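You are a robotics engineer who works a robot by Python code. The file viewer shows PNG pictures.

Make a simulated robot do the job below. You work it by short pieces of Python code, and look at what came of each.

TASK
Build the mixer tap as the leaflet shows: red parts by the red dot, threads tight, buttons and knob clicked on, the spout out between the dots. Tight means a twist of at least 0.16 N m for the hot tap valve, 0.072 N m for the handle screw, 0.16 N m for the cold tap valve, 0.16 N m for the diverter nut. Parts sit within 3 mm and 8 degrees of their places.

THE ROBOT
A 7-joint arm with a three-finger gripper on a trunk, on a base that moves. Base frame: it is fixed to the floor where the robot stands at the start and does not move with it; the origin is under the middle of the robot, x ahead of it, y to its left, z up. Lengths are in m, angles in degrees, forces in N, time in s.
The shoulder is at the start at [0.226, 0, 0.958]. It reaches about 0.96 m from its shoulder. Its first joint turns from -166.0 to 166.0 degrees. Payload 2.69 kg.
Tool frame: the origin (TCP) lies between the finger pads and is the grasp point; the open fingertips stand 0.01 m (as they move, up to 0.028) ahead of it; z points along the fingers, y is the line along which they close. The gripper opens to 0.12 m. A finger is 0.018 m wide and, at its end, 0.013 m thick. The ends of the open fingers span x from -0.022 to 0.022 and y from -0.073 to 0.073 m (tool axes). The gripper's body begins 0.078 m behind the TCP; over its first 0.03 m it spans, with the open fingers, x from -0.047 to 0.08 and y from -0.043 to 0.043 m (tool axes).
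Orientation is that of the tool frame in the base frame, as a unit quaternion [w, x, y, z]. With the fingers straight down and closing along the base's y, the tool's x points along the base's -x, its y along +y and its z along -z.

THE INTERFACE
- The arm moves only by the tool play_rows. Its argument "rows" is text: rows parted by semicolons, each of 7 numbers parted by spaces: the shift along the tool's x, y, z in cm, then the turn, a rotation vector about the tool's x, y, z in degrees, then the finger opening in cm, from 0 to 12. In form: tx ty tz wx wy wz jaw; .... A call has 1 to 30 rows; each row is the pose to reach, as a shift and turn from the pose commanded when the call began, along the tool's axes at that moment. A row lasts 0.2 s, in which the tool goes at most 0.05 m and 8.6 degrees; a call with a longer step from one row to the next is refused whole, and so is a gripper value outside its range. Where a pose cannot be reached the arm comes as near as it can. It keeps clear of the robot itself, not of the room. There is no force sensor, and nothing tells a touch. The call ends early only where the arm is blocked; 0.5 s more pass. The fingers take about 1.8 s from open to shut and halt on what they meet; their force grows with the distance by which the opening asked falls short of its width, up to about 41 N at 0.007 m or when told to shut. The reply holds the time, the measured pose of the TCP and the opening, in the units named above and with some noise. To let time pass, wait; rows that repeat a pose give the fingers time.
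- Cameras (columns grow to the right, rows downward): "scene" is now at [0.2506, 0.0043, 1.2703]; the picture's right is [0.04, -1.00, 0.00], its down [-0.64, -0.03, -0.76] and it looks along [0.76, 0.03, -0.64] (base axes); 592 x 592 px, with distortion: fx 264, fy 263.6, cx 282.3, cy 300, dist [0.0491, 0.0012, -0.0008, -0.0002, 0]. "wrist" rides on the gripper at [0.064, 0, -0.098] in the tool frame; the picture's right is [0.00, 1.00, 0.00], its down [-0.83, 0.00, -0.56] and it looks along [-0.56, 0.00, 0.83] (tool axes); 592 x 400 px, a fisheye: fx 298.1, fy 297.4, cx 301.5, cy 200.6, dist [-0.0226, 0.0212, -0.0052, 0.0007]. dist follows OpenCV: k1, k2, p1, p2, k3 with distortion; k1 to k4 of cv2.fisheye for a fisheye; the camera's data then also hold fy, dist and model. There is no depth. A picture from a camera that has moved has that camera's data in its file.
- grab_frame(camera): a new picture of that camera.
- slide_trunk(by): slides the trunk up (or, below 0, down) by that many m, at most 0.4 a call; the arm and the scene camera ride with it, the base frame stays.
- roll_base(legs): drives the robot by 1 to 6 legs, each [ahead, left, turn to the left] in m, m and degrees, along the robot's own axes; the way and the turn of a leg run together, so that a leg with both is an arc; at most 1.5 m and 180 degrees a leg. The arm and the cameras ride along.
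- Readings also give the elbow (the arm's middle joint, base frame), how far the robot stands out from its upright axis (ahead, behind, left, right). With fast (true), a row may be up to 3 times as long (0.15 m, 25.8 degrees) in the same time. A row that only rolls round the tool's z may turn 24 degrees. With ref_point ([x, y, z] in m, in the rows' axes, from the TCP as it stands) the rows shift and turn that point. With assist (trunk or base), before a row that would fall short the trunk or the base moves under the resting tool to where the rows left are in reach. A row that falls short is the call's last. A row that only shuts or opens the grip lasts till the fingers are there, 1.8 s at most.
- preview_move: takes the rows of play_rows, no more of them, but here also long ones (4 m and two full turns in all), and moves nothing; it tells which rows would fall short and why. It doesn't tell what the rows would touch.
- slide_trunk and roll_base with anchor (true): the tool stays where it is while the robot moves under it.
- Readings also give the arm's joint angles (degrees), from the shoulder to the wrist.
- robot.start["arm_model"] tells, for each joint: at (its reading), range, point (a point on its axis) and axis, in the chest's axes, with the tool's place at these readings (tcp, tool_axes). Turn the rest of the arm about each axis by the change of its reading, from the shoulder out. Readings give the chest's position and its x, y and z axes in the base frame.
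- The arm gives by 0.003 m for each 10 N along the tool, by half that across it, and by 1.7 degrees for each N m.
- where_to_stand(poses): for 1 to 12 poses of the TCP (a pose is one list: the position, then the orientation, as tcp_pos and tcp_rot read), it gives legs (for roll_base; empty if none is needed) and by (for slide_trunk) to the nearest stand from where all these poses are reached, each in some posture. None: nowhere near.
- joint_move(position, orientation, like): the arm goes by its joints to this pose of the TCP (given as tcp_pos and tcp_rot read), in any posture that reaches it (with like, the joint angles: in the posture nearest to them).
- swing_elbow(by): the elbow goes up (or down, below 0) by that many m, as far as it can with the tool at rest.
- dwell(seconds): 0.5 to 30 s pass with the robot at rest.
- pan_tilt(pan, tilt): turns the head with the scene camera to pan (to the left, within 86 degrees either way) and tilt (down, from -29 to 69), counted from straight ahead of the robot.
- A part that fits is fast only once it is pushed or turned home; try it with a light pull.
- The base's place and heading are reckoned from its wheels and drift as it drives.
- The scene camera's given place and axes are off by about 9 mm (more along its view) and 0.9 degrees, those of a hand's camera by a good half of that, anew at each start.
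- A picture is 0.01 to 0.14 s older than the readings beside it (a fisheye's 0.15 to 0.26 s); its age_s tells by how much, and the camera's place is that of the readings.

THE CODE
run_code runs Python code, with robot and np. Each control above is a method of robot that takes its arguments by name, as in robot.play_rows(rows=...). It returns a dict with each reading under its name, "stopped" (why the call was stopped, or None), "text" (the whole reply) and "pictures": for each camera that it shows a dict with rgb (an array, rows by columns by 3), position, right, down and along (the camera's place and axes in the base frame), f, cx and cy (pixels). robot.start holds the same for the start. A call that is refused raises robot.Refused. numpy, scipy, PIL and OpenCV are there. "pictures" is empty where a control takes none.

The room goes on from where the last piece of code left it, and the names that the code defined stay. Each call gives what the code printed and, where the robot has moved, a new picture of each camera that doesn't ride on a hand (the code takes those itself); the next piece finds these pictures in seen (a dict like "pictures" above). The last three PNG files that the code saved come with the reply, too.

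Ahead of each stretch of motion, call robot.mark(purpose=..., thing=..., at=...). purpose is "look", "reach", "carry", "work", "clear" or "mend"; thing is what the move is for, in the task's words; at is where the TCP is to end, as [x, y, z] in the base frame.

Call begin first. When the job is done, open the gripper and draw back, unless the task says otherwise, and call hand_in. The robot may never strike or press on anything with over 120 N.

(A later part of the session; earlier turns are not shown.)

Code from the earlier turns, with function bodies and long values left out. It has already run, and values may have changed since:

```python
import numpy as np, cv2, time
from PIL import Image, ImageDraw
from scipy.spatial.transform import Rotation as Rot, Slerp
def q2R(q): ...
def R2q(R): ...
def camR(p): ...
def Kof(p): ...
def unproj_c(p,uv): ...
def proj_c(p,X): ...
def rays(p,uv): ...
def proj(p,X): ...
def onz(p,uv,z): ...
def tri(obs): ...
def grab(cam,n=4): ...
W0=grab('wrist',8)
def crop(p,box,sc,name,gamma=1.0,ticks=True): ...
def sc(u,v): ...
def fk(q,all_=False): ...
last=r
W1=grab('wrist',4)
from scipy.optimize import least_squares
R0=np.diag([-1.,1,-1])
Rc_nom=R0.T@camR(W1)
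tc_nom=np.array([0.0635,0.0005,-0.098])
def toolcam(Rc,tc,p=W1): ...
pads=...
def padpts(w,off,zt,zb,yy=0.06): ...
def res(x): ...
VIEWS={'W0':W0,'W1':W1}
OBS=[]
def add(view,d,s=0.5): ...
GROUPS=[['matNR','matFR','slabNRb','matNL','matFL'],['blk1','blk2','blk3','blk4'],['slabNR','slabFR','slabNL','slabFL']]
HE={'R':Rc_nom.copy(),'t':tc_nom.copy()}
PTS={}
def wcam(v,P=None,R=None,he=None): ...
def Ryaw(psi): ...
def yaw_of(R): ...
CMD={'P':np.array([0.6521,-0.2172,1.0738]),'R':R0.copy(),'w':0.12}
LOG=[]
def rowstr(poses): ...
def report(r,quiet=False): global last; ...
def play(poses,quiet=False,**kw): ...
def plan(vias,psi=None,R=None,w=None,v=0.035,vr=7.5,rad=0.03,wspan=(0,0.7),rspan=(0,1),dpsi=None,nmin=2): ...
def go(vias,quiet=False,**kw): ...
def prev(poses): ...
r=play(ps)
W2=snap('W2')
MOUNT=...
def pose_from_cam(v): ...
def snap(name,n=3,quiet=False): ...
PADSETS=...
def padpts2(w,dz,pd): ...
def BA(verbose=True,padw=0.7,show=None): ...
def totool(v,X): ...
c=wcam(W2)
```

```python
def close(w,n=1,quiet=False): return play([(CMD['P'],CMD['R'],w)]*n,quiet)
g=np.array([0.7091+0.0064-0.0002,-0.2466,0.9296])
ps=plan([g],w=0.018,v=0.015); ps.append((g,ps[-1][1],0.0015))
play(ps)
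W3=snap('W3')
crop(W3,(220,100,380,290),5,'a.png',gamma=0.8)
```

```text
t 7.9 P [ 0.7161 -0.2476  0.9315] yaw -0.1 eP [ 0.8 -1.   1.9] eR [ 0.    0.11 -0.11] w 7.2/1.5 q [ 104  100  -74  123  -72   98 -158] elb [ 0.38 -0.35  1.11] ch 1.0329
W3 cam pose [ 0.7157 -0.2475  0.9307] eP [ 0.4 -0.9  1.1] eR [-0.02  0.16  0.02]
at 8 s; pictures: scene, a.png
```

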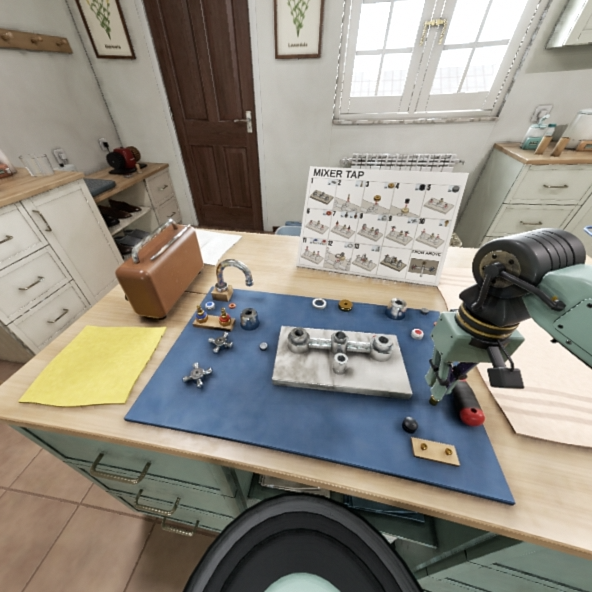

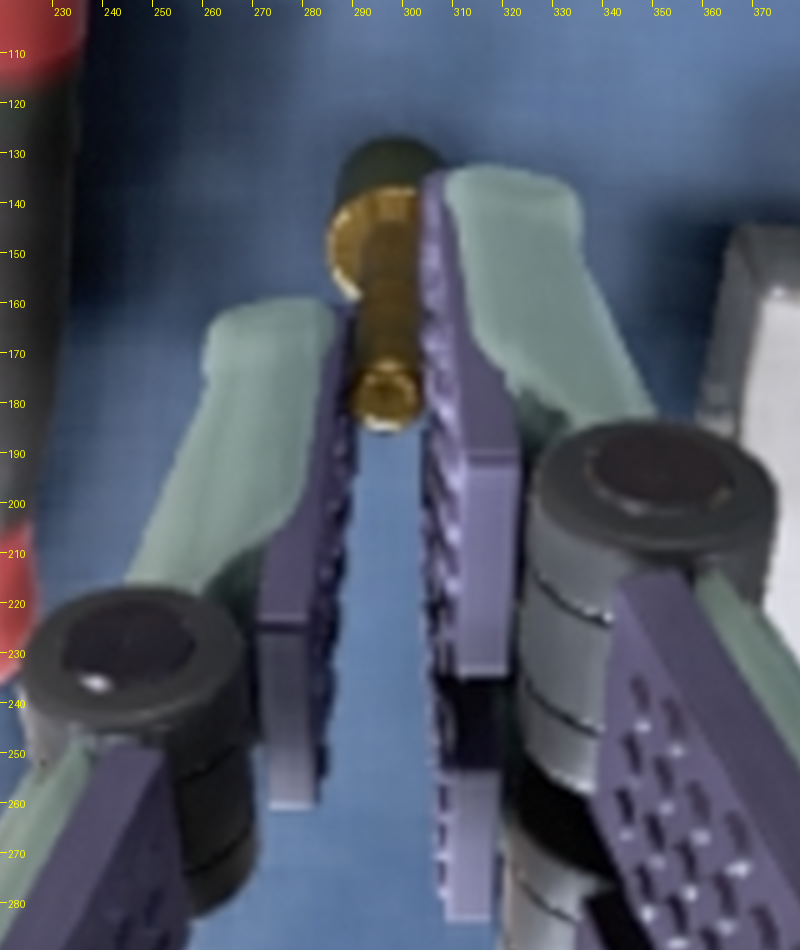

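```python
def circ(C,r,n=72,N=None):
    a=np.linspace(0,2*np.pi,n,endpoint=False); 
    if N is None: u,v=np.array([1.,0,0]),np.array([0,1.,0])
    else:
        N=np.array(N)/np.linalg.norm(N); u=np.cross([0,1,0],N); u/=np.linalg.norm(u); v=np.cross(N,u)
    return np.array(C)+r*(np.cos(a)[:,None]*u+np.sin(a)[:,None]*v)
def ortho(v,C,half=0.025,px=500,circles=(),gamma=0.8,cam=None,label=None):
    """top view of the plane z=C[2]; up is +x, left is +y; ticks in mm from C"""
    c=cam or wcam(v); g=(np.arange(px)+.5)/px*2*half-half
    X=np.stack([C[0]-g[:,None]+0*g[None,:],C[1]-g[None,:]+0*g[:,None],np.full((px,px),C[2])],-1).reshape(-1,3)
    uv=proj(c,X).reshape(px,px,2).astype(np.float32)
    o=cv2.remap(np.float32(v['rgb']),uv[...,0],uv[...,1],cv2.INTER_LANCZOS4)
    im=Image.fromarray((255*(np.clip(o,0,255)/255)**gamma).astype(np.uint8)); d=ImageDraw.Draw(im); s=px/2/half
    st=5 if half<0.04 else 10 if half<0.1 else 50
    for m in range(-int(half*1000)//st*st,int(half*1000)+1,st):
        a=px/2-m/1000*s; d.line([a,0,a,5],fill='yellow'); d.text((a-4,6),str(m),fill='yellow'); d.line([0,a,5,a],fill='yellow'); d.text((7,a-5),str(m),fill='yellow')
    for cc in circles:
        Pw=circ(cc[0],cc[1],48); Q=onz(c,proj(c,Pw),C[2])
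        for q in Q:
            a,b=px/2-(q[1]-C[1])*s,px/2-(q[0]-C[0])*s; d.rectangle([a-1,b-1,a,b],fill=cc[2] if len(cc)>2 else 'lime')
    if label: d.text((px-90,px-14),label,fill='yellow')
    return im
def tile(ims,name,cols=3):
    w=max(i.width for i in ims); h=max(i.height for i in ims); cols=min(cols,len(ims))
    o=Image.new('RGB',(w*cols,h*((len(ims)+cols-1)//cols)))
    for k,i in enumerate(ims): o.paste(i,(k%cols*w,k//cols*h))
    o.save(name)
def edgepts(v,C,r,sign=0,span=3.0,arc=None,N=None,n=72,cam=None,minmag=6,chan=None):
    """edge points near the projected circle. sign=+1: brighter outside; arc: (a0,a1) degrees ccw from +x"""
    c=cam or wcam(v); Pw=circ(C,r,n,N); u=proj(c,Pw); nn=proj(c,circ(C,r*1.01,n,N))-u
    tg=np.roll(u,-1,0)-np.roll(u,1,0); nr=np.c_[tg[:,1],-tg[:,0]]; nr/=np.linalg.norm(nr,axis=1)[:,None]; nr*=np.sign((nr*nn).sum(1))[:,None]
    s=np.arange(-span-1,span+1.01,0.25); S=(u[:,None]+nr[:,None]*s[None,:,None]).astype(np.float32)
    I=cv2.remap(np.float32(v['rgb']),S[...,0],S[...,1],cv2.INTER_CUBIC)
    G=(I[:,4:]-I[:,:-4]); sm=s[2:-2]
    if chan is not None: G=G@np.array(chan); G=G*sign if sign else np.abs(G)
    else: G=G.mean(2)*sign if sign else np.linalg.norm(G,axis=2)/1.7
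    out=[]; ang=np.arange(n)*360/n
    for i in range(n):
        if arc is not None and not any((ang[i]-a)%360<=(b-a) for a,b in np.reshape(arc,(-1,2))): continue
        j=np.argmax(G[i])
        if 0<j<len(sm)-1 and G[i,j]>minmag:
            a,b,cc=G[i,j-1:j+2]; out.append(u[i]+nr[i]*(sm[j]+0.25*0.5*(a-cc)/(a-2*b+cc-1e-9)))
    return np.array(out).reshape(-1,2)
def fitc(vs,C,r,free='xyr',sign=0,span=3.0,arcs=None,it=3,quiet=False,**kw):
    C=np.array(C,float); idx=['xyzr'.index(f) for f in free]; x=np.r_[C,r]
    for k in range(it):
        E=[(wcam(v),edgepts(v,x[:3],x[3],sign,span if k==0 else min(span,2.0),None if arcs is None else arcs[i],**kw)) for i,v in enumerate(vs)]
        E=[(c,rays(c,e)) for c,e in E if len(e)>2]
        def res(y):
            z=x.copy(); z[idx]+=y*1e-3; o=[]
            for c,d in E:
                Q=c['position']+d*((z[2]-c['position'][2])/d[:,2])[:,None]
                o.append((np.hypot(Q[:,0]-z[0],Q[:,1]-z[1])-z[3])*298/np.linalg.norm(z[:3]-c['position']))
            return np.concatenate(o)
        o=least_squares(res,np.zeros(len(idx)),loss='cauchy',f_scale=0.4); x[idx]+=o.x*1e-3
    if not quiet: print('fit C',x[:3],'r %.2f'%(x[3]*1000),'n',len(o.fun),'med px %.2f'%np.median(np.abs(o.fun)))
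    return x[:3],x[3]
Cp,rp=fitc([W2],PTS['pisttop'],0.0068,arcs=[[(70,290)]])
Cp3,_=fitc([W3],PTS['pisttop'],rp,free='xy',arcs=[[(180,320)]])
Cs3,rs=fitc([W3],PTS['stemtop'],0.0033,free='xy',arcs=[[(-60,60)]])
print(totool(W3,Cp3)*1000,totool(W3,onz(wcam(W3),(297,178.7),PTS['stemtop'][2]))*1000)
pd_=PTS['portD']; hov=np.array([pd_[0]+0.0065,pd_[1],pd_[2]+0.0634+0.025])
robot.mark(purpose='carry',thing='diverter stem',at=[hov[0],hov[1],0.96])
ps=plan([[g[0],g[1],hov[2]],hov],psi=5,rad=0.05); prev(ps); play(ps)
W4=snap('W4'); crop(W4,(100,0,500,300),3.5,'a.png',gamma=0.8)
```

```text
fit C [ 0.7088 -0.2466  0.8833] r 6.84 n 45 med px 0.14
fit C [ 0.7094 -0.2467  0.8833] r 6.84 n 29 med px 0.27
fit C [ 0.7083 -0.247   0.9166] r 3.30 n 23 med px 0.33
[ 6.2292  0.7723 47.4006] [ 6.7277 -0.076  14.1536]
every row is in reach
t 10.3 P [ 0.7653 -0.0786  1.0081] yaw 4.6 eP [-1.7  0.6 -0.4] eR [ 0.23  0.1  -0.41] w 6.7/1.5 q [  83  113  -66  122  -58   96 -129] elb [ 0.5  -0.32  1.19] ch 1.0330
W4 cam pose [ 0.7645 -0.079   1.0083] eP [-2.5  0.2 -0.2] eR [ 0.15  0.11 -0.37]
at 10 s; pictures: scene, a.png
```

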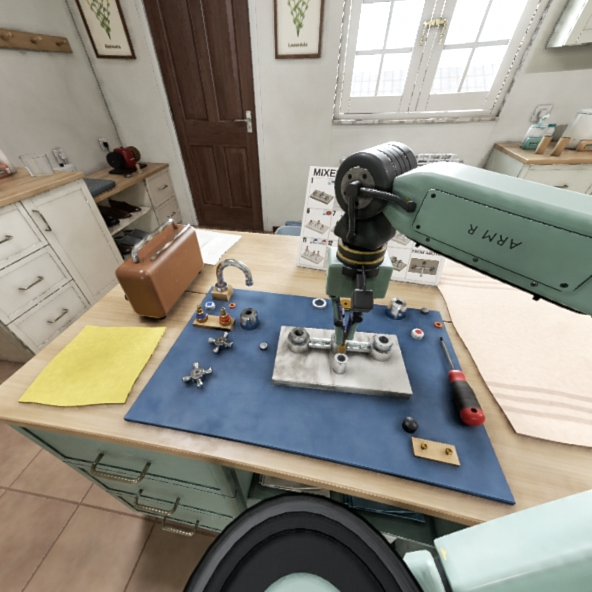

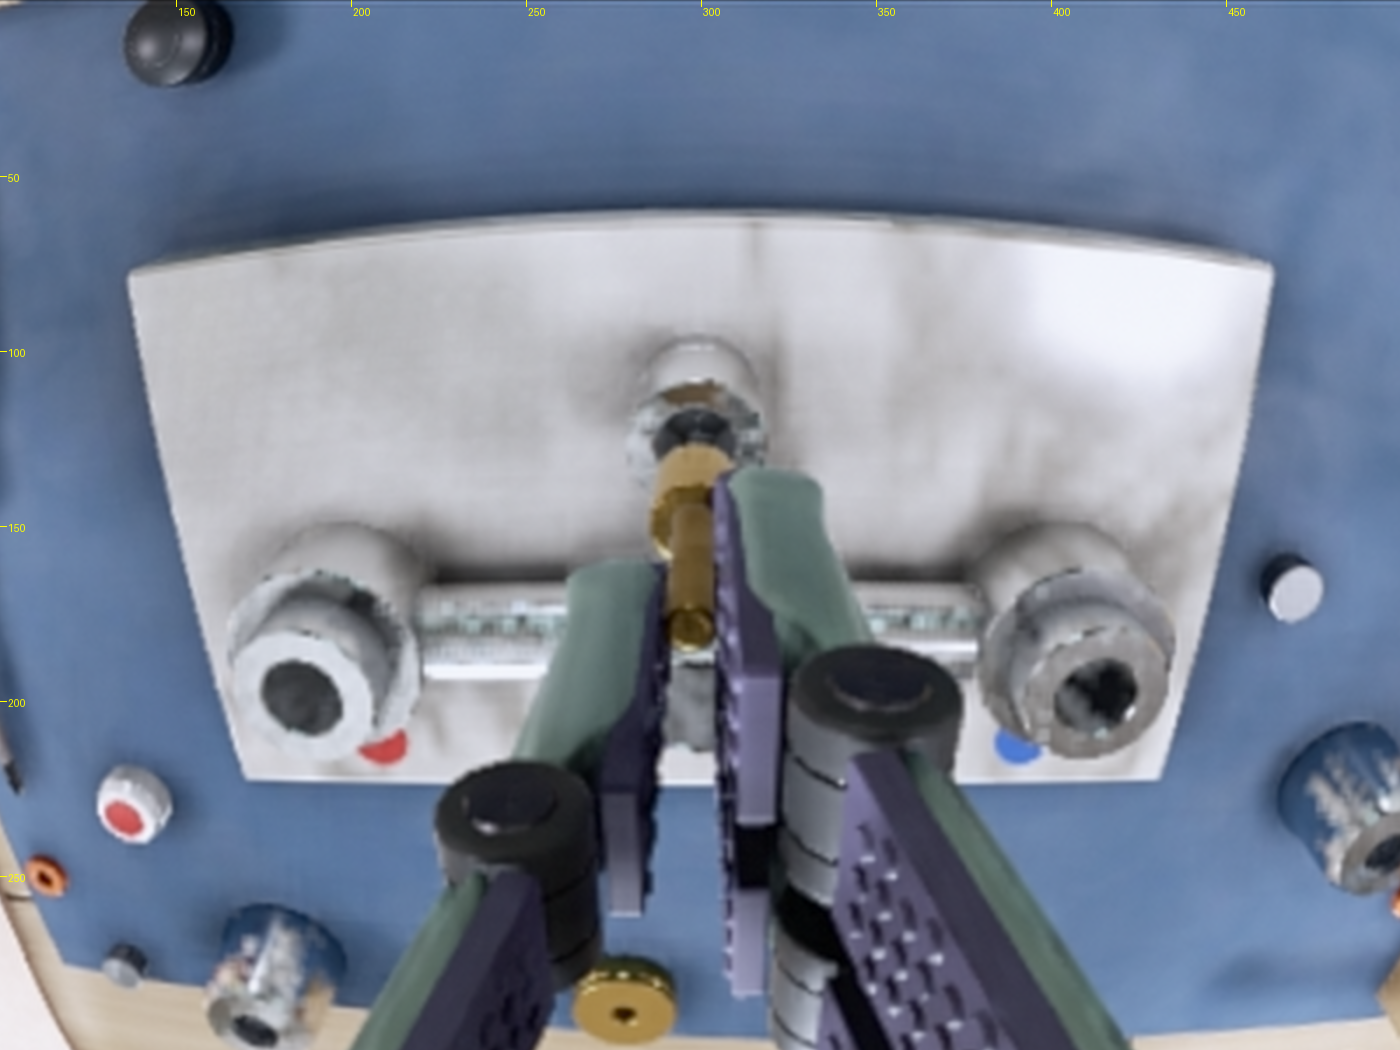

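```python
tile([crop(W4,(125,65,165,105),10,None),crop(W4,(150,195,190,235),10,None),crop(W4,(410,195,450,235),10,None),crop(W4,(440,60,480,100),10,None),crop(W4,(100,210,160,270),6.6,None),crop(W4,(130,0,170,40),10,None)],'a.png')
crop(W4,(265,90,335,190),10,'b.png',gamma=0.8)
tile([ortho(W4,PTS['portD'],0.02,circles=[(PTS['portD'],0.0075),(PTS['portD'],0.0125)]),ortho(W2,PTS['portD'],0.02,circles=[(PTS['portD'],0.0075),(PTS['portD'],0.0125)]),ortho(W4,PTS['portR'],0.025,circles=[(PTS['portR'],0.008),(PTS['portR'],0.015)])],'c.png')
```

```text
at 10 s; pictures: a.png, b.png, c.png
```

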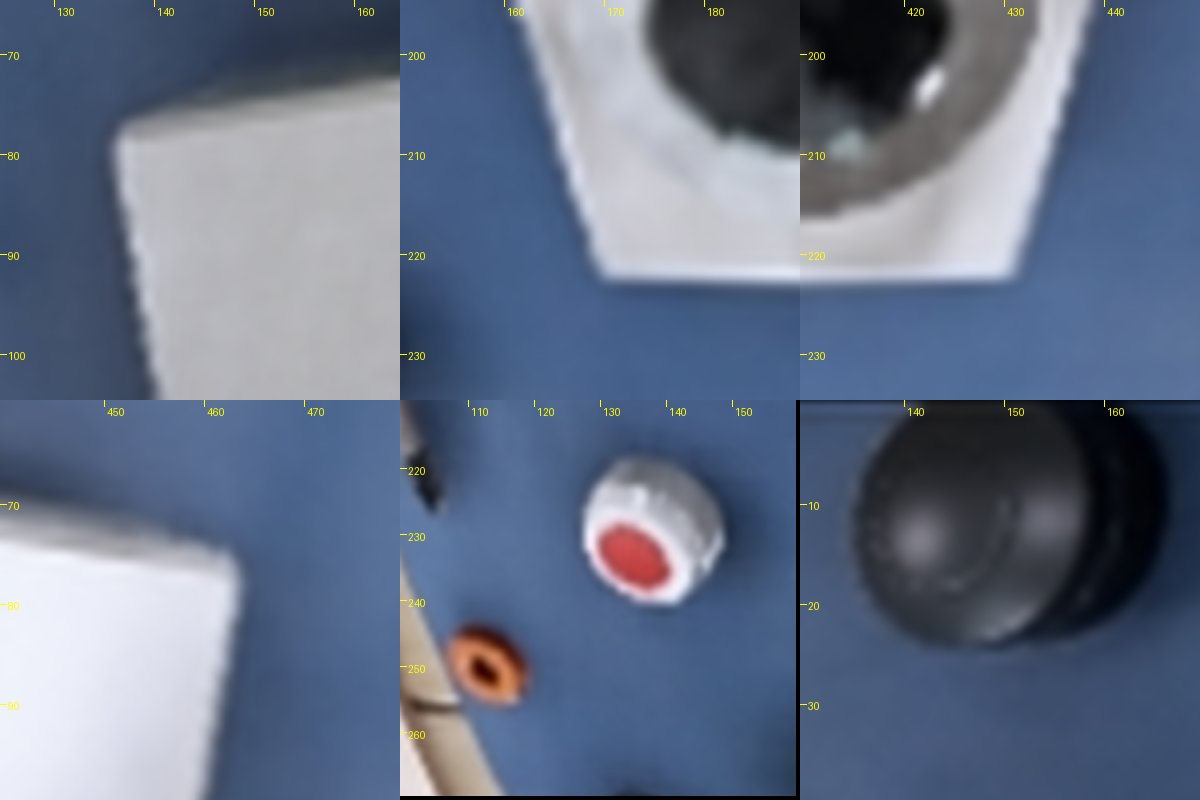

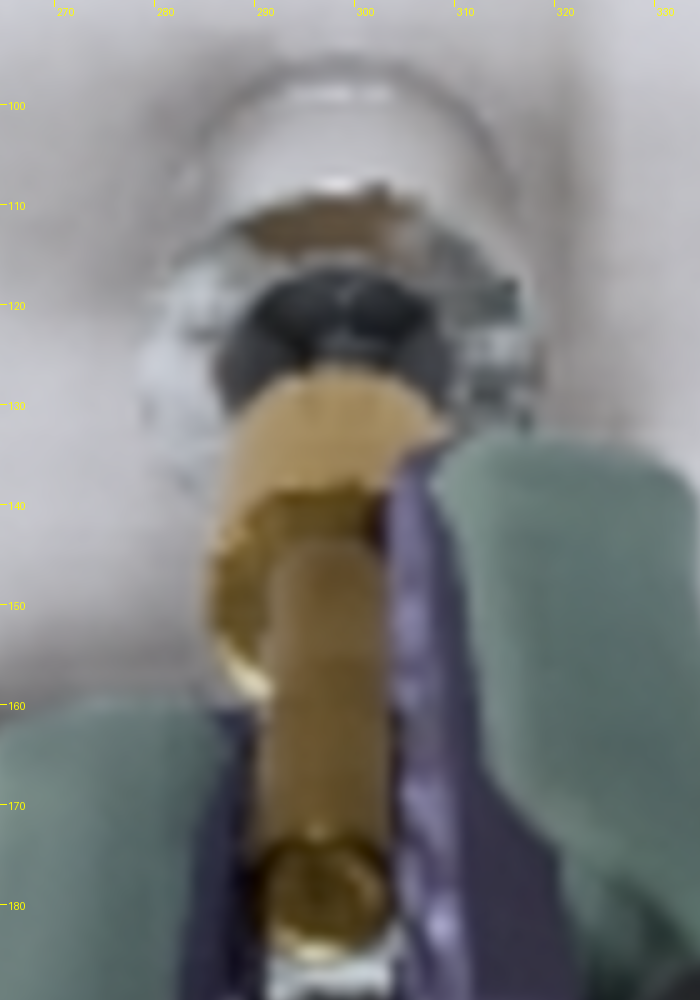

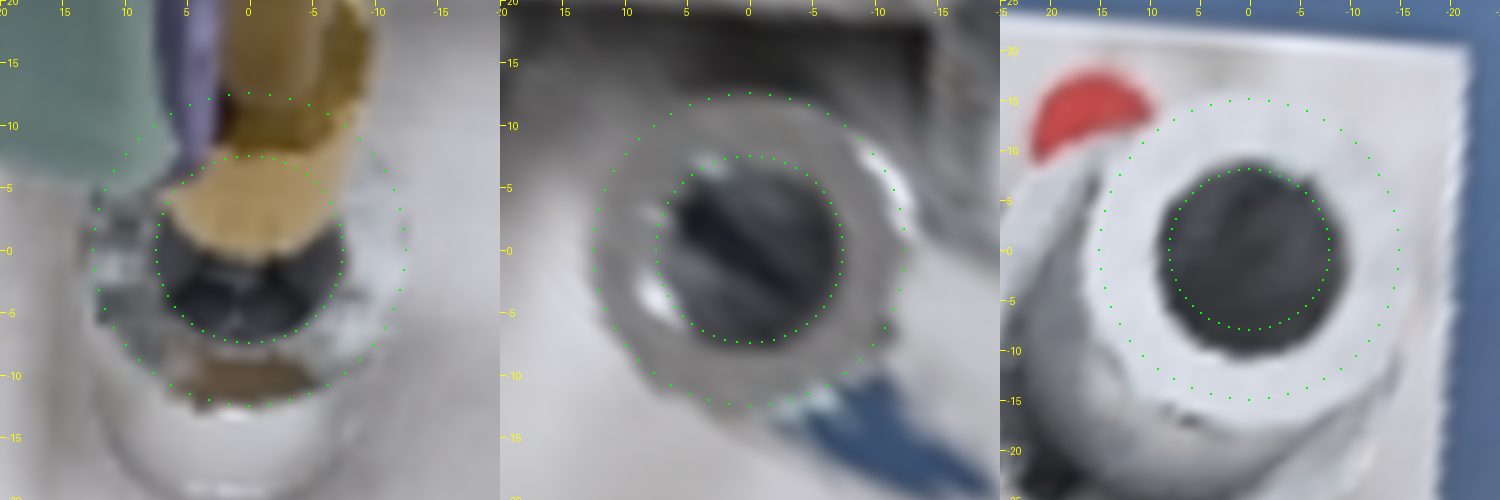

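```python
def addc(vn,name,C,r,free='xyr',s=0.3,**kw):
    v=VIEWS[vn]; C2,r2=fitc([v],C,r,free,**kw); add(vn,{name:proj(wcam(v),C2)[0]},s); return C2,r2
add('W4',dict(slabNR=(135.8,78),slabFR=(169.7,222.5),slabFL=(431.3,222.5),slabNL=(463.7,77),redbtn=(135,233.2),washerR=(112,250.3)))
addc('W4','portD',PTS['portD'],0.0077,sign=1,arcs=[[(75,285)]],s=0.4)
addc('W2','portD',PTS['portD'],0.0077,sign=1,arcs=[[(130,380)]],s=0.4)
addc('W4','portR',PTS['portR'],0.0097,sign=1)
addc('W1','portR',PTS['portR'],0.0097,sign=1,s=0.5)
pl=onz(wcam(W4),(413,198),PTS['portR'][2]); print(pl)
addc('W4','portL',pl,0.0097,sign=1,s=0.5); addc('W2','portL',pl,0.0097,sign=1,s=0.6)
addc('W2','pisttop',PTS['pisttop'],0.0068,arcs=[[(70,290)]])
add('W3',dict(slabNR=(371.5,157.3)),1.0)
OBS[:]=[o for o in OBS if o[0]!='W3']
BA()
```

```text
fit C [ 0.7607 -0.079   0.9201] r 7.75 n 43 med px 0.16
fit C [ 0.7597 -0.0793  0.9201] r 7.39 n 51 med px 0.13
fit C [ 0.8066 -0.169   0.925 ] r 9.78 n 72 med px 0.20
fit C [ 0.807  -0.1698  0.925 ] r 9.28 n 72 med px 0.30
[0.8188 0.0034 0.925 ]
fit C [0.8192 0.0033 0.925 ] r 9.60 n 72 med px 0.29
fit C [0.8189 0.0027 0.925 ] r 9.12 n 72 med px 0.28
fit C [ 0.7088 -0.2466  0.8833] r 6.84 n 45 med px 0.14
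HE rot [-0.21  0.17  0.06] +- [0.11 0.15 0.1 ] t [ 69.08   1.21 -96.55] +- [0.3  0.31 0.68] pad [ 0.07 -0.13  1.42  0.4  -0.04  0.2   1.89  1.38]
W0 dv [ 1.03  1.06 -0.1 ] [-0.02 -0.02  0.03] rms 0.31 worst portD [-0.7  0.1]
W1 dv [-0.3   0.05 -0.06] [ 0.02  0.03 -0.05] rms 0.33 worst portC [-0.2  0.9]
W2 dv [ 0.49 -0.05  0.09] [-0.   -0.    0.01] rms 0.22 worst slabNR [-0.  -0.6]
W4 dv [ 0.02 -0.09  0.02] [-0.    0.    0.02] rms 0.21 worst slabNR [-0.2  0.4]
blk1 [ 0.6063 -0.2448  0.8729] [0.7 0.5 1.2]
blk2 [ 0.6148 -0.1827  0.8729] [0.7 0.6 1.2]
blk3 [ 0.643  -0.1864  0.8729] [0.6 0.5 1.2]
blk4 [ 0.6342 -0.2489  0.8729] [0.7 0.5 1.2]
matFR [ 0.9594 -0.3575  0.8668] [2.6 1.4 1.4]
matNR [ 0.5682 -0.3     0.8668] [0.8 0.7 1.4]
pisttop [ 0.7096 -0.2466  0.8827] [0.8 0.4 1.5]
portC [ 0.8106 -0.0861  0.9291] [2.3 2.  2.1]
portD [ 0.7606 -0.0791  0.92  ] [0.6 0.5 1. ]
portL [0.8195 0.0033 0.9247] [1.2 1.  1.5]
portR [ 0.807  -0.1693  0.9246] [0.8 0.6 1.1]
redbtn [ 0.8763 -0.2743  0.8773] [1.3 0.8 1.4]
sdhole [ 0.6814 -0.291   0.8985] [0.7 0.6 1.4]
slabFR [ 0.8582 -0.218   0.8839] [1.1 0.6 1. ]
slabNR [ 0.7132 -0.2078  0.884 ] [0.6 0.5 1. ]
slabNRb [ 0.7127 -0.2068  0.8669] [0.8 0.5 1.4]
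stemtop [ 0.7092 -0.2465  0.9162] [0.8 0.4 1.4]
washerR [ 0.9106 -0.3344  0.8677] [1.7 1.2 1.7]
at 10 s; pictures: none, as the robot has not moved
```

```python
Cb,_=fitc([W4],[0.758,-0.079,1.0083-0.0639],0.0068,'xy',arcs=[[(130,240)]],chan=[1,0,-1],sign=-1)
Ct,_=fitc([W4],[0.758,-0.079,1.0083-0.048],0.0068,'xy',arcs=[[(160,320)]])
print(totool(W4,Cb)*1000,totool(W4,Ct)*1000)
held=totool(W4,Cb)
def tcp_for(X,held,R): return np.array(X)-R@held
Rw=Ryaw(5)
P=tcp_for(PTS['portD']+[0,0,0.003],held,W4['R'])-W4['eP']*1e-3*0.5; print(P)
go([P],v=0.012)
W5=snap('W5')
def where(v,held): return v['P']+v['R']@held
print('off',(where(W5,held)-PTS['portD'])*1000)
tile([ortho(W5,PTS['portD'],0.02,circles=[(PTS['portD'],0.0076),(PTS['portD'],0.0128),(where(W5,held),0.0068,'red')])],'a.png')
```

```text
fit C [ 0.7584 -0.0784  0.9444] r 6.80 n 23 med px 0.11
fit C [ 0.759  -0.0783  0.9603] r 6.80 n 33 med px 0.46
[ 5.9184  0.3065 63.893 ] [ 5.4012  0.3384 47.9919]
[ 0.7678 -0.0798  0.9871]
t 11.2 P [ 0.7681 -0.0816  0.9867] yaw 4.6 eP [ 0.3 -1.8 -0.4] eR [ 0.12  0.11 -0.41] w 6.7/1.5 q [  82  111  -68  124  -60   95 -128] elb [ 0.5  -0.32  1.18] ch 1.0330
W5 cam pose [ 0.768  -0.0814  0.9872] eP [ 0.2 -1.6  0.2] eR [ 0.14  0.08 -0.44]
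off [ 1.4548 -1.7072  3.2747]
at 11 s; pictures: scene, a.png
```

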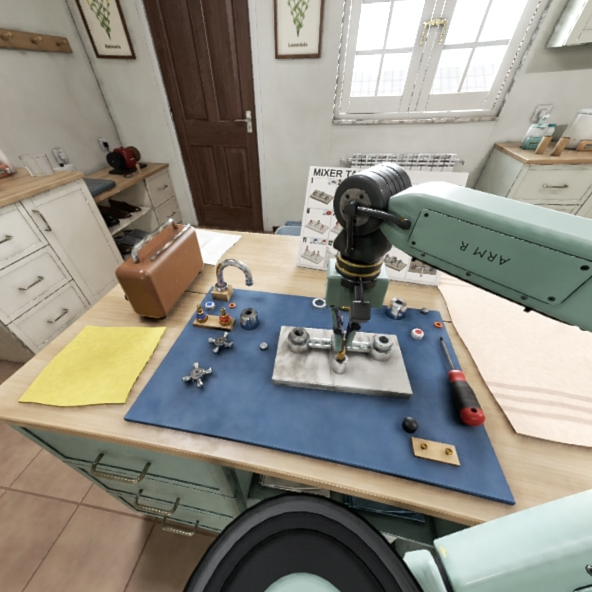

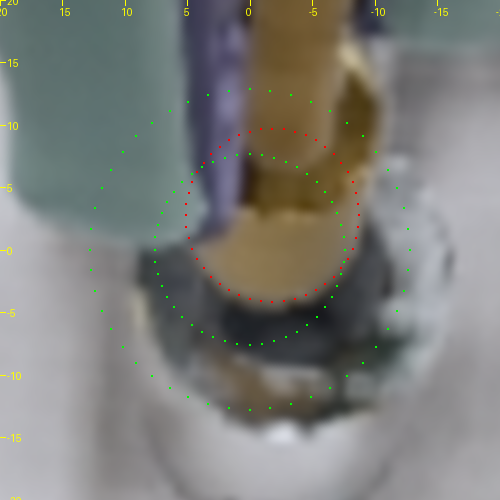

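```python
W5b=snap('W5b'); print(W5b['age_s'], np.abs(W5b['rgb']-W5['rgb']).mean())
for v in (W4,W5,W5b):
    print(v['position'],v['right'],v['along'])
ims=[]
for v in (W4,W5b):
    ims+=[ortho(v,PTS['portR'],0.02,400,circles=[(PTS['portR'],0.0096)]),ortho(v,PTS['portL'],0.02,400,circles=[(PTS['portL'],0.0096)]),ortho(v,PTS['slabFR'],0.02,400,circles=[(PTS['slabFR'],0.0005)]),ortho(v,PTS['redbtn'],0.02,400,circles=[(PTS['redbtn'],0.005)])]
tile(ims,'a.png',4)
for l in LOG: print(l[0],l[7])
```

```text
W5b cam pose [ 0.768  -0.0814  0.9872] eP [ 0.2 -1.6  0.2] eR [ 0.14  0.08 -0.44]
0.244 0.7688602
[ 0.7021 -0.0733  1.106 ] [ 0.0765  0.9971 -0.0029] [ 0.5529 -0.0447 -0.8321]
[ 0.7056 -0.0758  1.0849] [ 0.0752  0.9972 -0.0027] [ 0.5533 -0.0439 -0.8319]
[ 0.7056 -0.0758  1.0849] [ 0.0752  0.9972 -0.0027] [ 0.5533 -0.0439 -0.8319]
5.8 [102.9, 102.6, -69.5, 120.1, -68.4, 100.9, -158.4]
7.9 [103.9, 100.4, -73.7, 122.9, -72.2, 97.9, -158.2]
10.3 [82.6, 112.8, -65.8, 122.5, -57.8, 96.5, -128.6]
11.2 [82.3, 111.4, -68.3, 124.0, -60.3, 94.8, -128.3]
at 11 s; pictures: a.png
```

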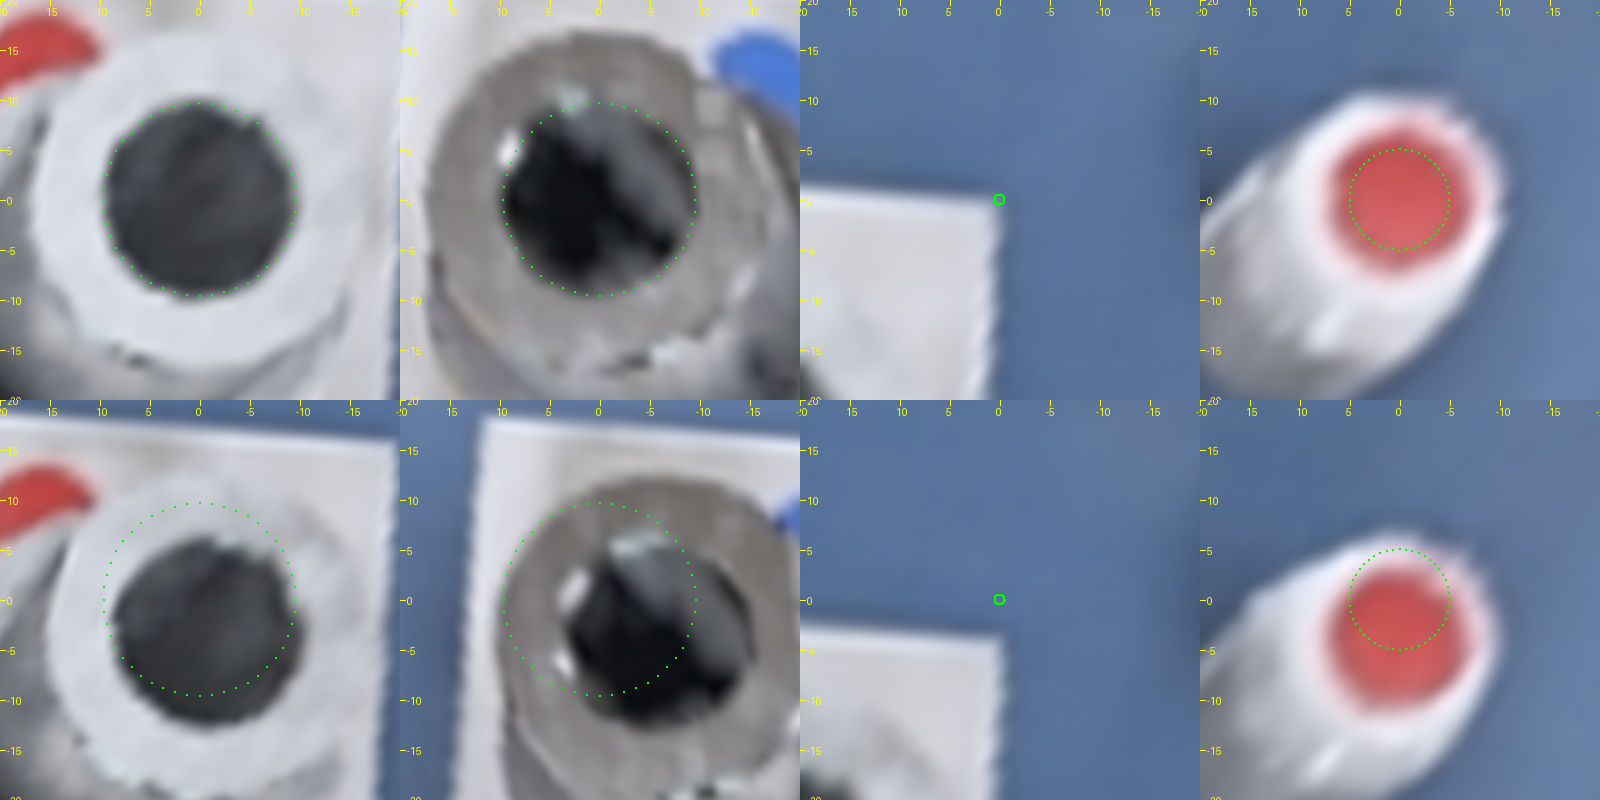

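```python
def wait(s=0.5,quiet=False): return report(robot.dwell(seconds=s),quiet)
wait()
W5=snap('W5')
ims=[]
for v in (W5,):
    ims+=[ortho(v,PTS['portR'],0.02,400,circles=[(PTS['portR'],0.0096)]),ortho(v,PTS['portL'],0.02,400,circles=[(PTS['portL'],0.0096)]),ortho(v,PTS['slabFR'],0.02,400,circles=[(PTS['slabFR'],0.0005)]),ortho(v,PTS['portD'],0.02,400,circles=[(PTS['portD'],0.0076),(PTS['portD'],0.0128),(where(v,held),0.0068,'red')])]
tile(ims,'a.png',4)
print('off',(where(W5,held)-PTS['portD'])*1000)
```

```text
t 11.7 P [ 0.7681 -0.0817  0.9867] yaw 4.6 eP [ 0.3 -1.9 -0.4] eR [ 0.12  0.11 -0.41] w 6.7/1.5 q [  82  111  -68  124  -60   95 -128] elb [ 0.5  -0.32  1.18] ch 1.0330
W5 cam pose [ 0.7681 -0.0814  0.9872] eP [ 0.2 -1.7  0.2] eR [ 0.14  0.05 -0.42]
off [ 1.5331 -1.7556  3.3036]
at 12 s; pictures: scene, a.png
```

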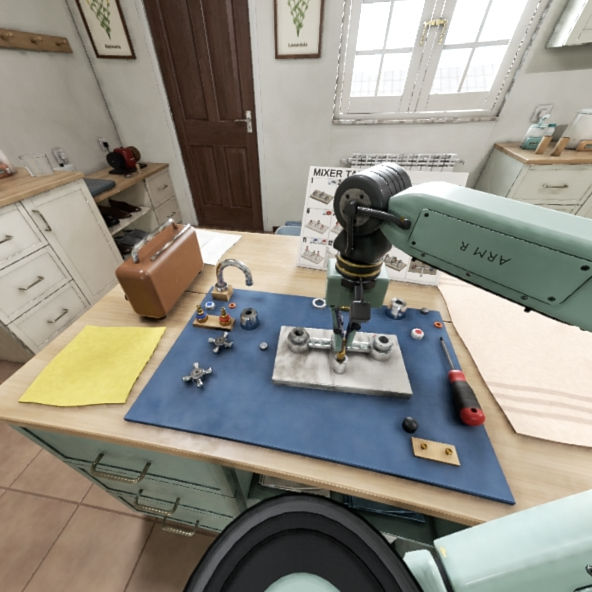

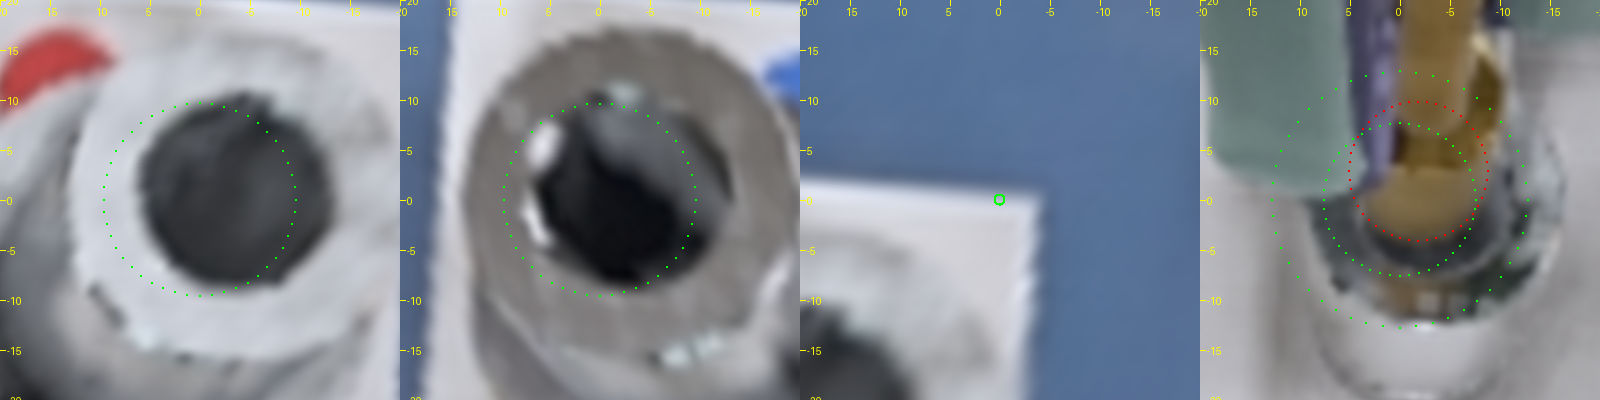

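```python
for v in (W1,W2,W4): v['sig']=0.003; v['sigr']=0.002
W1['sig']=0.002
d=np.array([0.0008,-0.0033,0])
addc('W5','portR',PTS['portR']+d,0.0097,sign=1); addc('W5','portL',PTS['portL']+d,0.0097,sign=1,s=0.4)
addc('W5','portD',PTS['portD']+d,0.0076,'xy',sign=1,arcs=[[(100,270)]],span=2,s=0.5)
addc('W5','redbtn',PTS['redbtn']+d,0.007,chan=[-1,1,0],sign=1)
addc('W4','redbtn',PTS['redbtn'],0.007,chan=[-1,1,0],sign=1)
addc('W2','redbtn',PTS['redbtn'],0.007,chan=[-1,1,0],sign=1)
def fitcorner(v,C,dirs,L=0.02,span=3,cam=None):
    """corner of a flat face at height C[2]; dirs: headings (deg) of its two edges"""
    c=cam or wcam(v); C=np.array(C,float)
    for it in range(2):
        lines=[]
        for a in dirs:
            t=np.array([np.cos(np.radians(a)),np.sin(np.radians(a)),0]); Pw=C+t*np.linspace(0.003,L,16)[:,None]; u=proj(c,Pw)
            tg=np.gradient(u,axis=0); nr=np.c_[tg[:,1],-tg[:,0]]; nr/=np.linalg.norm(nr,axis=1)[:,None]
            s=np.arange(-span-1,span+1.01,0.25); S=(u[:,None]+nr[:,None]*s[None,:,None]).astype(np.float32)
            I=cv2.remap(np.float32(v['rgb']),S[...,0],S[...,1],cv2.INTER_CUBIC); G=np.linalg.norm(I[:,4:]-I[:,:-4],axis=2); sm=s[2:-2]; e=[]
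            for i in range(len(u)):
                j=int(np.clip(np.argmax(G[i]),1,len(sm)-2)); a_,b,cc=G[i,j-1:j+2]; e.append(u[i]+nr[i]*(sm[j]+0.125*np.clip((a_-cc)/(a_-2*b+cc-1e-9),-2,2)))
            Q=onz(c,e,C[2]); n=np.array([-t[1],t[0]]); lines.append((n,np.median(Q[:,:2]@n)))
        C[:2]=np.linalg.solve([l[0] for l in lines],[l[1] for l in lines])
    return C
hd=np.degrees(np.arctan2(*(PTS['slabFR']-PTS['slabNR'])[1::-1])); print(hd)
SLAB={'slabNR':(0,90),'slabFR':(180,90),'slabFL':(180,270),'slabNL':(0,270)}
PTS['slabFL']=onz(wcam(W4),(431.3,222.5),0.884); PTS['slabNL']=onz(wcam(W4),(463.7,77),0.884)
for vn,dd in (('W4',0*d),('W5',d)):
    for k,(a,b) in SLAB.items():
        C=fitcorner(VIEWS[vn],PTS[k]+dd,(hd+a,hd+b),L=0.012); print(vn,k,(C-PTS[k])*1000); add(vn,{k:proj(wcam(VIEWS[vn]),C)[0]},0.4 if 'F' in k else 0.8)
BA(show=['portD','portR','portL','slabFR','slabFL','matNR','stemtop'])
print('off',(where(W5,held)-PTS['portD'])*1000)
```

```text
fit C [ 0.8076 -0.1729  0.9246] r 9.75 n 72 med px 0.26
fit C [ 0.8201 -0.0001  0.9247] r 9.64 n 72 med px 0.33
fit C [ 0.761  -0.0823  0.92  ] r 7.60 n 34 med px 0.17
fit C [ 0.8774 -0.279   0.8773] r 7.06 n 72 med px 0.20
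fit C [ 0.8766 -0.2745  0.8773] r 7.08 n 72 med px 0.08
fit C [ 0.8765 -0.2746  0.8773] r 7.00 n 72 med px 0.20
-4.027227966129099
W4 slabNR [-1.2292  0.4156  0.    ]
W4 slabFR [-0.2437  0.0694  0.    ]
W4 slabFL [-0.3006 -0.6846  0.    ]
W4 slabNL [-1.647  -0.1315  0.    ]
W5 slabNR [-0.9363 -3.5779  0.    ]
W5 slabFR [ 0.3389 -3.8298  0.    ]
W5 slabFL [ 0.1402 -4.2783  0.    ]
W5 slabNL [-1.7861 -3.6094  0.    ]
HE rot [-0.15 -0.09  0.13] +- [0.13 0.17 0.12] t [ 69.44   1.42 -96.06] +- [0.32 0.36 0.7 ] pad [ 0.05 -0.1   1.68  0.32 -0.05  0.26  1.93  1.29]
W0 dv [ 1.7  -0.26 -0.11] [-0.01 -0.01  0.  ] rms 0.33 worst portD [-1.1  0.3]
W1 dv [-0.92 -1.42  0.52] [ 0.01  0.   -0.15] rms 0.29 worst portC [-0.2  0.8]
W2 dv [ 0.44 -1.77  1.21] [ 0.02  0.06 -0.02] rms 0.25 worst slabNR [ 0.1 -0.9]
W4 dv [ 0.17 -3.17  0.11] [-0.04  0.01  0.02] rms 0.24 worst slabNR [-0.4  0.7]
W5 dv [-0.04  0.15 -0.04] [0.01 0.   0.02] rms 0.2 worst slabNR [-0.2  0.6]
matNR [ 0.5684 -0.3011  0.8685] [1.1 1.4 1.8]
portD [ 0.7604 -0.0821  0.9221] [0.8 0.5 1.6]
portL [ 0.8184 -0.0012  0.9273] [1.6 1.1 2. ]
portR [ 0.8064 -0.1716  0.9267] [1.1 0.9 1.5]
slabFL [0.8769 0.04   0.8863] [1.6 1.2 1.6]
slabFR [ 0.8573 -0.2203  0.8864] [1.3 1.1 1.5]
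stemtop [ 0.7091 -0.2483  0.9177] [0.9 1.1 1.7]
off [1.7332 1.3176 1.2347]
at 12 s; pictures: none, as the robot has not moved
```

```python
zt=W3['P'][2]-PTS['matNR'][2]
Cb,_=fitc([W5],where(W5,held*[1,1,0]+[0,0,zt]),0.0068,'xy',arcs=[[(130,240)]],chan=[1,0,-1],sign=-1)
held=totool(W5,Cb); off=where(W5,held)-PTS['portD']; print(held*1000,off*1000)
def settle(ps,k=2): return ps+[ps[-1]]*k
def line(pts,w=None,R=None): return [(np.array(p,float),CMD['R'] if R is None else R,CMD['w'] if w is None else w) for p in pts]
P1=CMD['P']+[-off[0],-off[1],0]
play(line([P1+[0,0,-0.001],P1+[0,0,-0.002],P1+[0,0,-0.004],P1+[0,0,-0.0053],P1+[0,0,-0.0057],P1+[0,0,-0.0057]]))
v=snap('W6'); print('off',(where(v,held)-PTS['portD'])*1000)
tile([ortho(v,PTS['portD'],0.02,circles=[(PTS['portD'],0.0076),(PTS['portD'],0.0128)]),crop(v,(260,100,340,200),5,None)],'a.png')
```

```text
fit C [ 0.762  -0.0808  0.925 ] r 6.80 n 23 med px 0.17
[ 6.0556  0.3178 62.246 ] [1.5992 1.3439 2.8818]
t 13.0 P [ 0.7664 -0.0812  0.9823] yaw 5.0 eP [ 0.2 -0.1  0.9] eR [0.12 0.22 0.04] w 6.7/1.5 q [  83  111  -69  125  -61   94 -128] elb [ 0.5  -0.32  1.18] ch 1.0330
W6 cam pose [ 0.7652 -0.0801  0.981 ] eP [-1.   1.  -0.4] eR [0.1  0.11 0.09]
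off [-1.2846  2.7714 -3.3708]
at 13 s; pictures: scene, a.png
```

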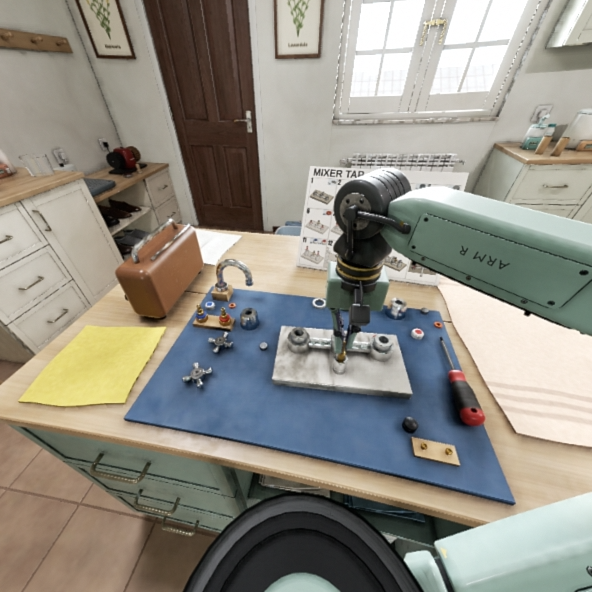

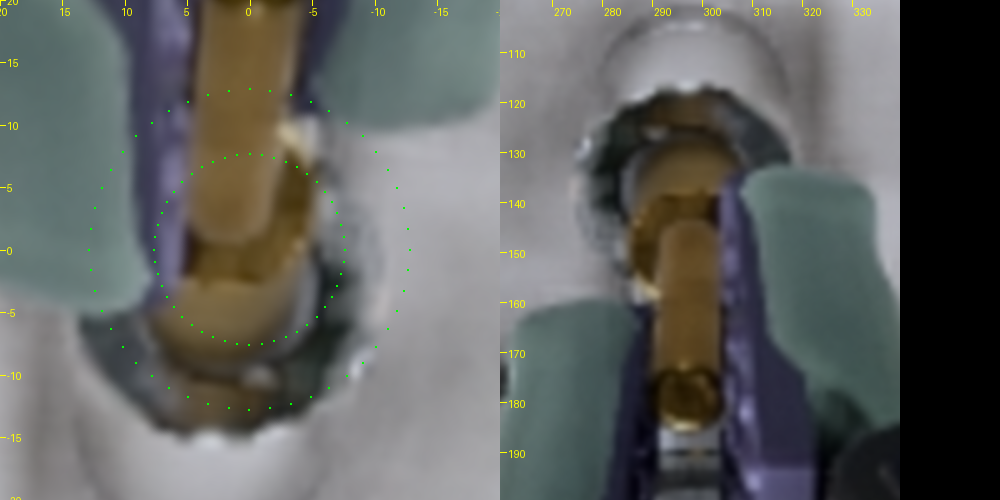

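```python
W6=v
def useCmd(v,sig=0.0007):
    v['camP'],v['camR']=pose_from_cam(v); v['P'],v['R']=v['cmdP'].copy(),v['cmdR'].copy(); v['sig']=sig; v['sigr']=0.002
for vv,s in ((W2,0.002),(W3,0.0007),(W4,0.002),(W5,0.0007),(W6,0.0007)): useCmd(vv,s)
W1['P']=np.array([0.6521,-0.2172,1.0738]); W1['R']=R0.copy()
d=np.array([0,0,0.])
for k,r_,kw in (('portR',0.0097,dict(sign=1)),('portL',0.0097,dict(sign=1)),('redbtn',0.007,dict(chan=[-1,1,0],sign=1))): addc('W6',k,PTS[k],r_,span=4,**kw)
addc('W6','portD',PTS['portD'],0.0128,'xy',sign=1,arcs=[[(110,250)]],span=3,s=0.7)
for k,(a,b) in SLAB.items():
    C=fitcorner(W6,PTS[k],(hd+a,hd+b),L=0.012); print(k,(C-PTS[k])*1000); add('W6',{k:proj(wcam(W6),C)[0]},0.4 if 'F' in k else 0.8)
BA(show=['portD','portR','portL','slabFR','slabFL','matNR','stemtop'])
for n in ('W2','W4','W5','W6'):
    vv=VIEWS[n]; print(n,'pic',(vv['dv'][:3]*1000).round(1),'cam',((vv['camP']-vv['cmdP'])*1000).round(1),'tcp',((vv['tcpP']-vv['cmdP'])*1000).round(1),'camrot',np.degrees(Rot.from_matrix(vv['camR']@vv['cmdR'].T).as_rotvec()).round(2))
```

```text
fit C [ 0.8047 -0.1693  0.9267] r 9.59 n 72 med px 0.23
fit C [ 0.8165 -0.0006  0.9273] r 9.30 n 71 med px 0.30
fit C [ 0.8736 -0.2729  0.8803] r 6.85 n 72 med px 0.15
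fit C [ 0.7597 -0.081   0.9221] r 12.80 n 25 med px 0.28
slabNR [-0.6774  2.9285  0.    ]
slabFR [-1.7886  2.8208  0.    ]
slabFL [-1.4983  0.675   0.    ]
slabNL [-0.8979  0.2107  0.    ]
HE rot [-0.17 -0.    0.1 ] +- [0.13 0.17 0.12] t [ 69.32   1.34 -96.22] +- [0.32 0.36 0.69] pad [ 0.05 -0.11  1.59  0.35 -0.04  0.24  1.91  1.32]
W0 dv [ 0.64  0.6  -0.96] [-0.01 -0.02 -0.01] rms 0.34 worst portD [-1.1  0.3]
W1 dv [-0.68 -0.73  0.11] [ 0.02  0.   -0.13] rms 0.29 worst portC [-0.2  0.9]
W2 dv [ 0.16 -0.87 -0.12] [ 0.04  0.1  -0.05] rms 0.3 worst slabNR [ 0.2 -1.1]
W4 dv [-2.56 -1.51 -0.79] [-0.06  0.02  0.19] rms 0.29 worst slabNR [-0.5  0.8]
W5 dv [-0.05  0.   -0.52] [ 0.   -0.01  0.28] rms 0.25 worst slabNR [-0.2  0.8]
W6 dv [0.31 0.3  0.81] [ 0.01 -0.02 -0.17] rms 0.24 worst portD [ 0.4 -0.6]
matNR [ 0.5677 -0.3004  0.8668] [1.1 1.3 1.8]
portD [ 0.7607 -0.0806  0.9202] [0.8 0.5 1.5]
portL [0.8194 0.0011 0.9251] [1.6 1.1 2. ]
portR [ 0.8064 -0.1706  0.925 ] [1.1 0.9 1.5]
slabFL [0.8786 0.0425 0.8843] [1.6 1.3 1.5]
slabFR [ 0.8575 -0.2195  0.8844] [1.4 1.  1.5]
stemtop [ 0.7087 -0.2474  0.9161] [1.  1.  1.7]
W2 pic [ 0.2 -0.9 -0.1] cam [0.2 0.1 0.2] tcp [0.5 0.7 1.4] camrot [-0.01  0.16  0.07]
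W4 pic [-2.6 -1.5 -0.8] cam [-2.5  0.2 -0.2] tcp [-1.7  0.6 -0.4] camrot [-0.14  0.12  0.37]
W5 pic [-0.1  0.  -0.5] cam [ 0.2 -1.7  0.2] tcp [ 0.3 -1.9 -0.4] camrot [-0.14  0.07  0.42]
W6 pic [0.3 0.3 0.8] cam [-1.   1.  -0.4] tcp [ 0.2 -0.1  0.9] camrot [-0.09  0.12 -0.09]
at 13 s; pictures: none, as the robot has not moved
```

```python
CH=np.array([0.3258,0.001,1.033])
for l in LOG:
    P,Q=fk(l[7]); print(l[0],'fk',((P+CH-l[1])*1000).round(1),'rot',np.degrees(Rot.from_matrix(Q@l[2].T).as_rotvec()).round(2),'tcp',((l[4]-l[1])*1000).round(1),l[7])
print(last['text'])
zt=W3['P'][2]-PTS['matNR'][2]
Cb,_=fitc([W5],where(W5,held*[1,1,0]+[0,0,zt]),0.0068,'xy',arcs=[[(130,240)]],chan=[1,0,-1],sign=-1)
held=totool(W5,Cb); print(held*1000,(where(W6,held)+W6['dv'][:3]-PTS['portD'])*1000)
```

```text
5.8 fk [ 0.7 -1.2  1. ] rot [ 0.03  0.18 -0.05] tcp [0.5 0.7 1.4] [102.9, 102.6, -69.5, 120.1, -68.4, 100.9, -158.4]
7.9 fk [ 0.4 -2.5  1.5] rot [ 0.    0.23 -0.1 ] tcp [ 0.8 -1.   1.9] [103.9, 100.4, -73.7, 122.9, -72.2, 97.9, -158.2]
10.3 fk [-1.8 -1.4  0.4] rot [-0.12  0.09  0.28] tcp [-1.7  0.6 -0.4] [82.6, 112.8, -65.8, 122.5, -57.8, 96.5, -128.6]
11.2 fk [ 0.4 -2.   0.8] rot [-0.15  0.03  0.38] tcp [ 0.3 -1.8 -0.4] [82.3, 111.4, -68.3, 124.0, -60.3, 94.8, -128.3]
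11.7 fk [ 0.4 -2.   0.8] rot [-0.15  0.03  0.28] tcp [ 0.3 -1.9 -0.4] [82.3, 111.4, -68.3, 124.0, -60.3, 94.8, -128.2]
13.0 fk [ 0.8 -1.9  1.4] rot [-0.2   0.06 -0.22] tcp [ 0.2 -0.1  0.9] [82.6, 111.1, -68.8, 124.6, -60.8, 94.4, -127.7]
t: 13.0
tcp_pos: [0.7664, -0.0812, 0.9823]
tcp_rot: [-0.002, 0.044, 0.999, -0.001]
width: 0.0067
joint angles: [82.6, 111.1, -68.8, 124.6, -60.8, 94.4, -127.7]
elbow: [0.5027, -0.323, 1.175]
joints allow a turn about the tool's z of: [10.0, -50.0]
trunk travel left (down, up): [-0.61, 0.003]
robot x, y, heading: [0.2001, -0.0012, -0.2]
stands out: [0.619, 0.306, 0.306, 0.4]
chest position: [0.3255, 0.0015, 1.033]
chest axes: [[1.0, 0.0009, 0.0], [-0.0009, 1.0, 0.0], [0.0, 0.0, 1.0]]
head pan, tilt: [2.6, 40.1]
fit C [ 0.7619 -0.0789  0.9242] r 6.80 n 23 med px 0.18
[ 5.9486  0.3319 62.84  ] [-0.0317  0.5639 -0.8468]
at 13 s; pictures: none, as the robot has not moved
```

```python
CH=np.array([0.3257,0.0028,-0.001])
def fkpose(r):
    P,Q=fk(r['joint angles']); return P+CH+[0,0,r['chest position'][2]],Q
def report(r,quiet=False):
    global last
    last=r; P,R=fkpose(r); Pt=np.array(r['tcp_pos']); Rt=q2R(r['tcp_rot'])
    eP=(P-CMD['P'])*1000; eR=np.degrees(Rot.from_matrix(CMD['R'].T@R).as_rotvec())
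    r['eP']=eP; r['eR']=eR; r['P']=P; r['R']=R
    LOG.append((r['t'],CMD['P'].copy(),CMD['R'].copy(),CMD['w'],Pt,Rt,r['width'],r['joint angles'],r['chest position']))
    if not quiet: print('t %.1f P'%r['t'],P,'yaw %.1f'%yaw_of(R),'eP',eP.round(1),'eR',eR.round(2),'tcp-fk',((Pt-P)*1000).round(1),'w %.1f/%.1f'%(r['width']*1000,CMD['w']*1000),'q',np.round(r['joint angles']).astype(int),'ch %.4f'%r['chest position'][2])
    if r['stopped']: print('STOPPED',r['stopped'],r['text'])
    return r
def snap(name,n=2):
    v=grab('wrist',n); v['tcpP']=np.array(last['tcp_pos']); v['tcpR']=q2R(last['tcp_rot']); v['P'],v['R']=fkpose(last); v['q']=last['joint angles']
    v['camP'],v['camR']=pose_from_cam(v); v['sig']=0.0005; v['sigr']=0.0012
    v['w']=last['width']; v['cmdP']=CMD['P'].copy(); v['cmdR']=CMD['R'].copy(); VIEWS[name]=v; v['name']=name
    return v
for vv,i,s in ((W2,0,0.0015),(W3,1,0.0005),(W4,2,0.0015),(W5,4,0.0005),(W6,5,0.0005)):
    vv['P'],vv['R']=fkpose({'joint angles':LOG[i][7],'chest position':[0,0,1.033]}); vv['sig']=s; vv['sigr']=0.0012
BA(show=['portD','portR','portL','slabFR','slabFL','matNR','stemtop'])
zt=W3['P'][2]-PTS['matNR'][2]; held[2]=zt
print('depth now',(PTS['portD'][2]-where(W6,held)[2])*1000)
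P=CMD['P']+[0,-0.0003,-0.022]
r=play(settle(plan([P],v=0.008),1)); print('depth',(PTS['portD'][2]-(r['P'][2]-zt))*1000)
v=snap('W7'); crop(v,(240,100,360,220),5,'a.png')
```

```text
HE rot [-0.18 -0.04  0.1 ] +- [0.12 0.17 0.12] t [ 69.37   1.32 -96.15] +- [0.32 0.35 0.69] pad [ 0.05 -0.1   1.63  0.34 -0.04  0.24  1.92  1.31]
W0 dv [ 1.33  0.71 -0.64] [-0.01 -0.01 -0.  ] rms 0.35 worst portD [-1.2  0.4]
W1 dv [-0.42 -0.62  0.42] [ 0.02  0.   -0.13] rms 0.29 worst portC [-0.2  0.9]
W2 dv [-0.09 -1.32  0.57] [-0.    0.02  0.  ] rms 0.28 worst slabNR [ 0.2 -1. ]
W4 dv [-0.35 -2.22 -0.28] [-0.03  0.    0.  ] rms 0.23 worst slabNR [-0.4  0.6]
W5 dv [-0.08 -0.03 -0.4 ] [0.01 0.01 0.04] rms 0.21 worst slabNR [-0.2  0.7]
W6 dv [0.07 0.39 0.37] [ 0.02 -0.    0.  ] rms 0.21 worst portD [ 0.1 -0.6]
matNR [ 0.5681 -0.3     0.8676] [1.  1.2 1.7]
portD [ 0.7606 -0.0809  0.9212] [0.7 0.4 1.4]
portL [0.8187 0.0001 0.9262] [1.4 0.9 1.8]
portR [ 0.8064 -0.1705  0.9258] [1.  0.8 1.4]
slabFL [0.8776 0.0413 0.8853] [1.4 1.1 1.4]
slabFR [ 0.8573 -0.2193  0.8853] [1.2 1.  1.4]
stemtop [ 0.7089 -0.2472  0.9169] [0.9 1.  1.6]
depth now 2.0060731612057126
t 14.2 P [ 0.7673 -0.0813  0.9608] yaw 5.3 eP [1.  0.1 1.4] eR [0.13 0.03 0.3 ] tcp-fk [-1.   0.4  1.2] w 6.7/1.5 q [  82  110  -71  126  -63   93 -127] ch 1.0330
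depth 22.946251076020996
at 14 s; pictures: scene, a.png
```

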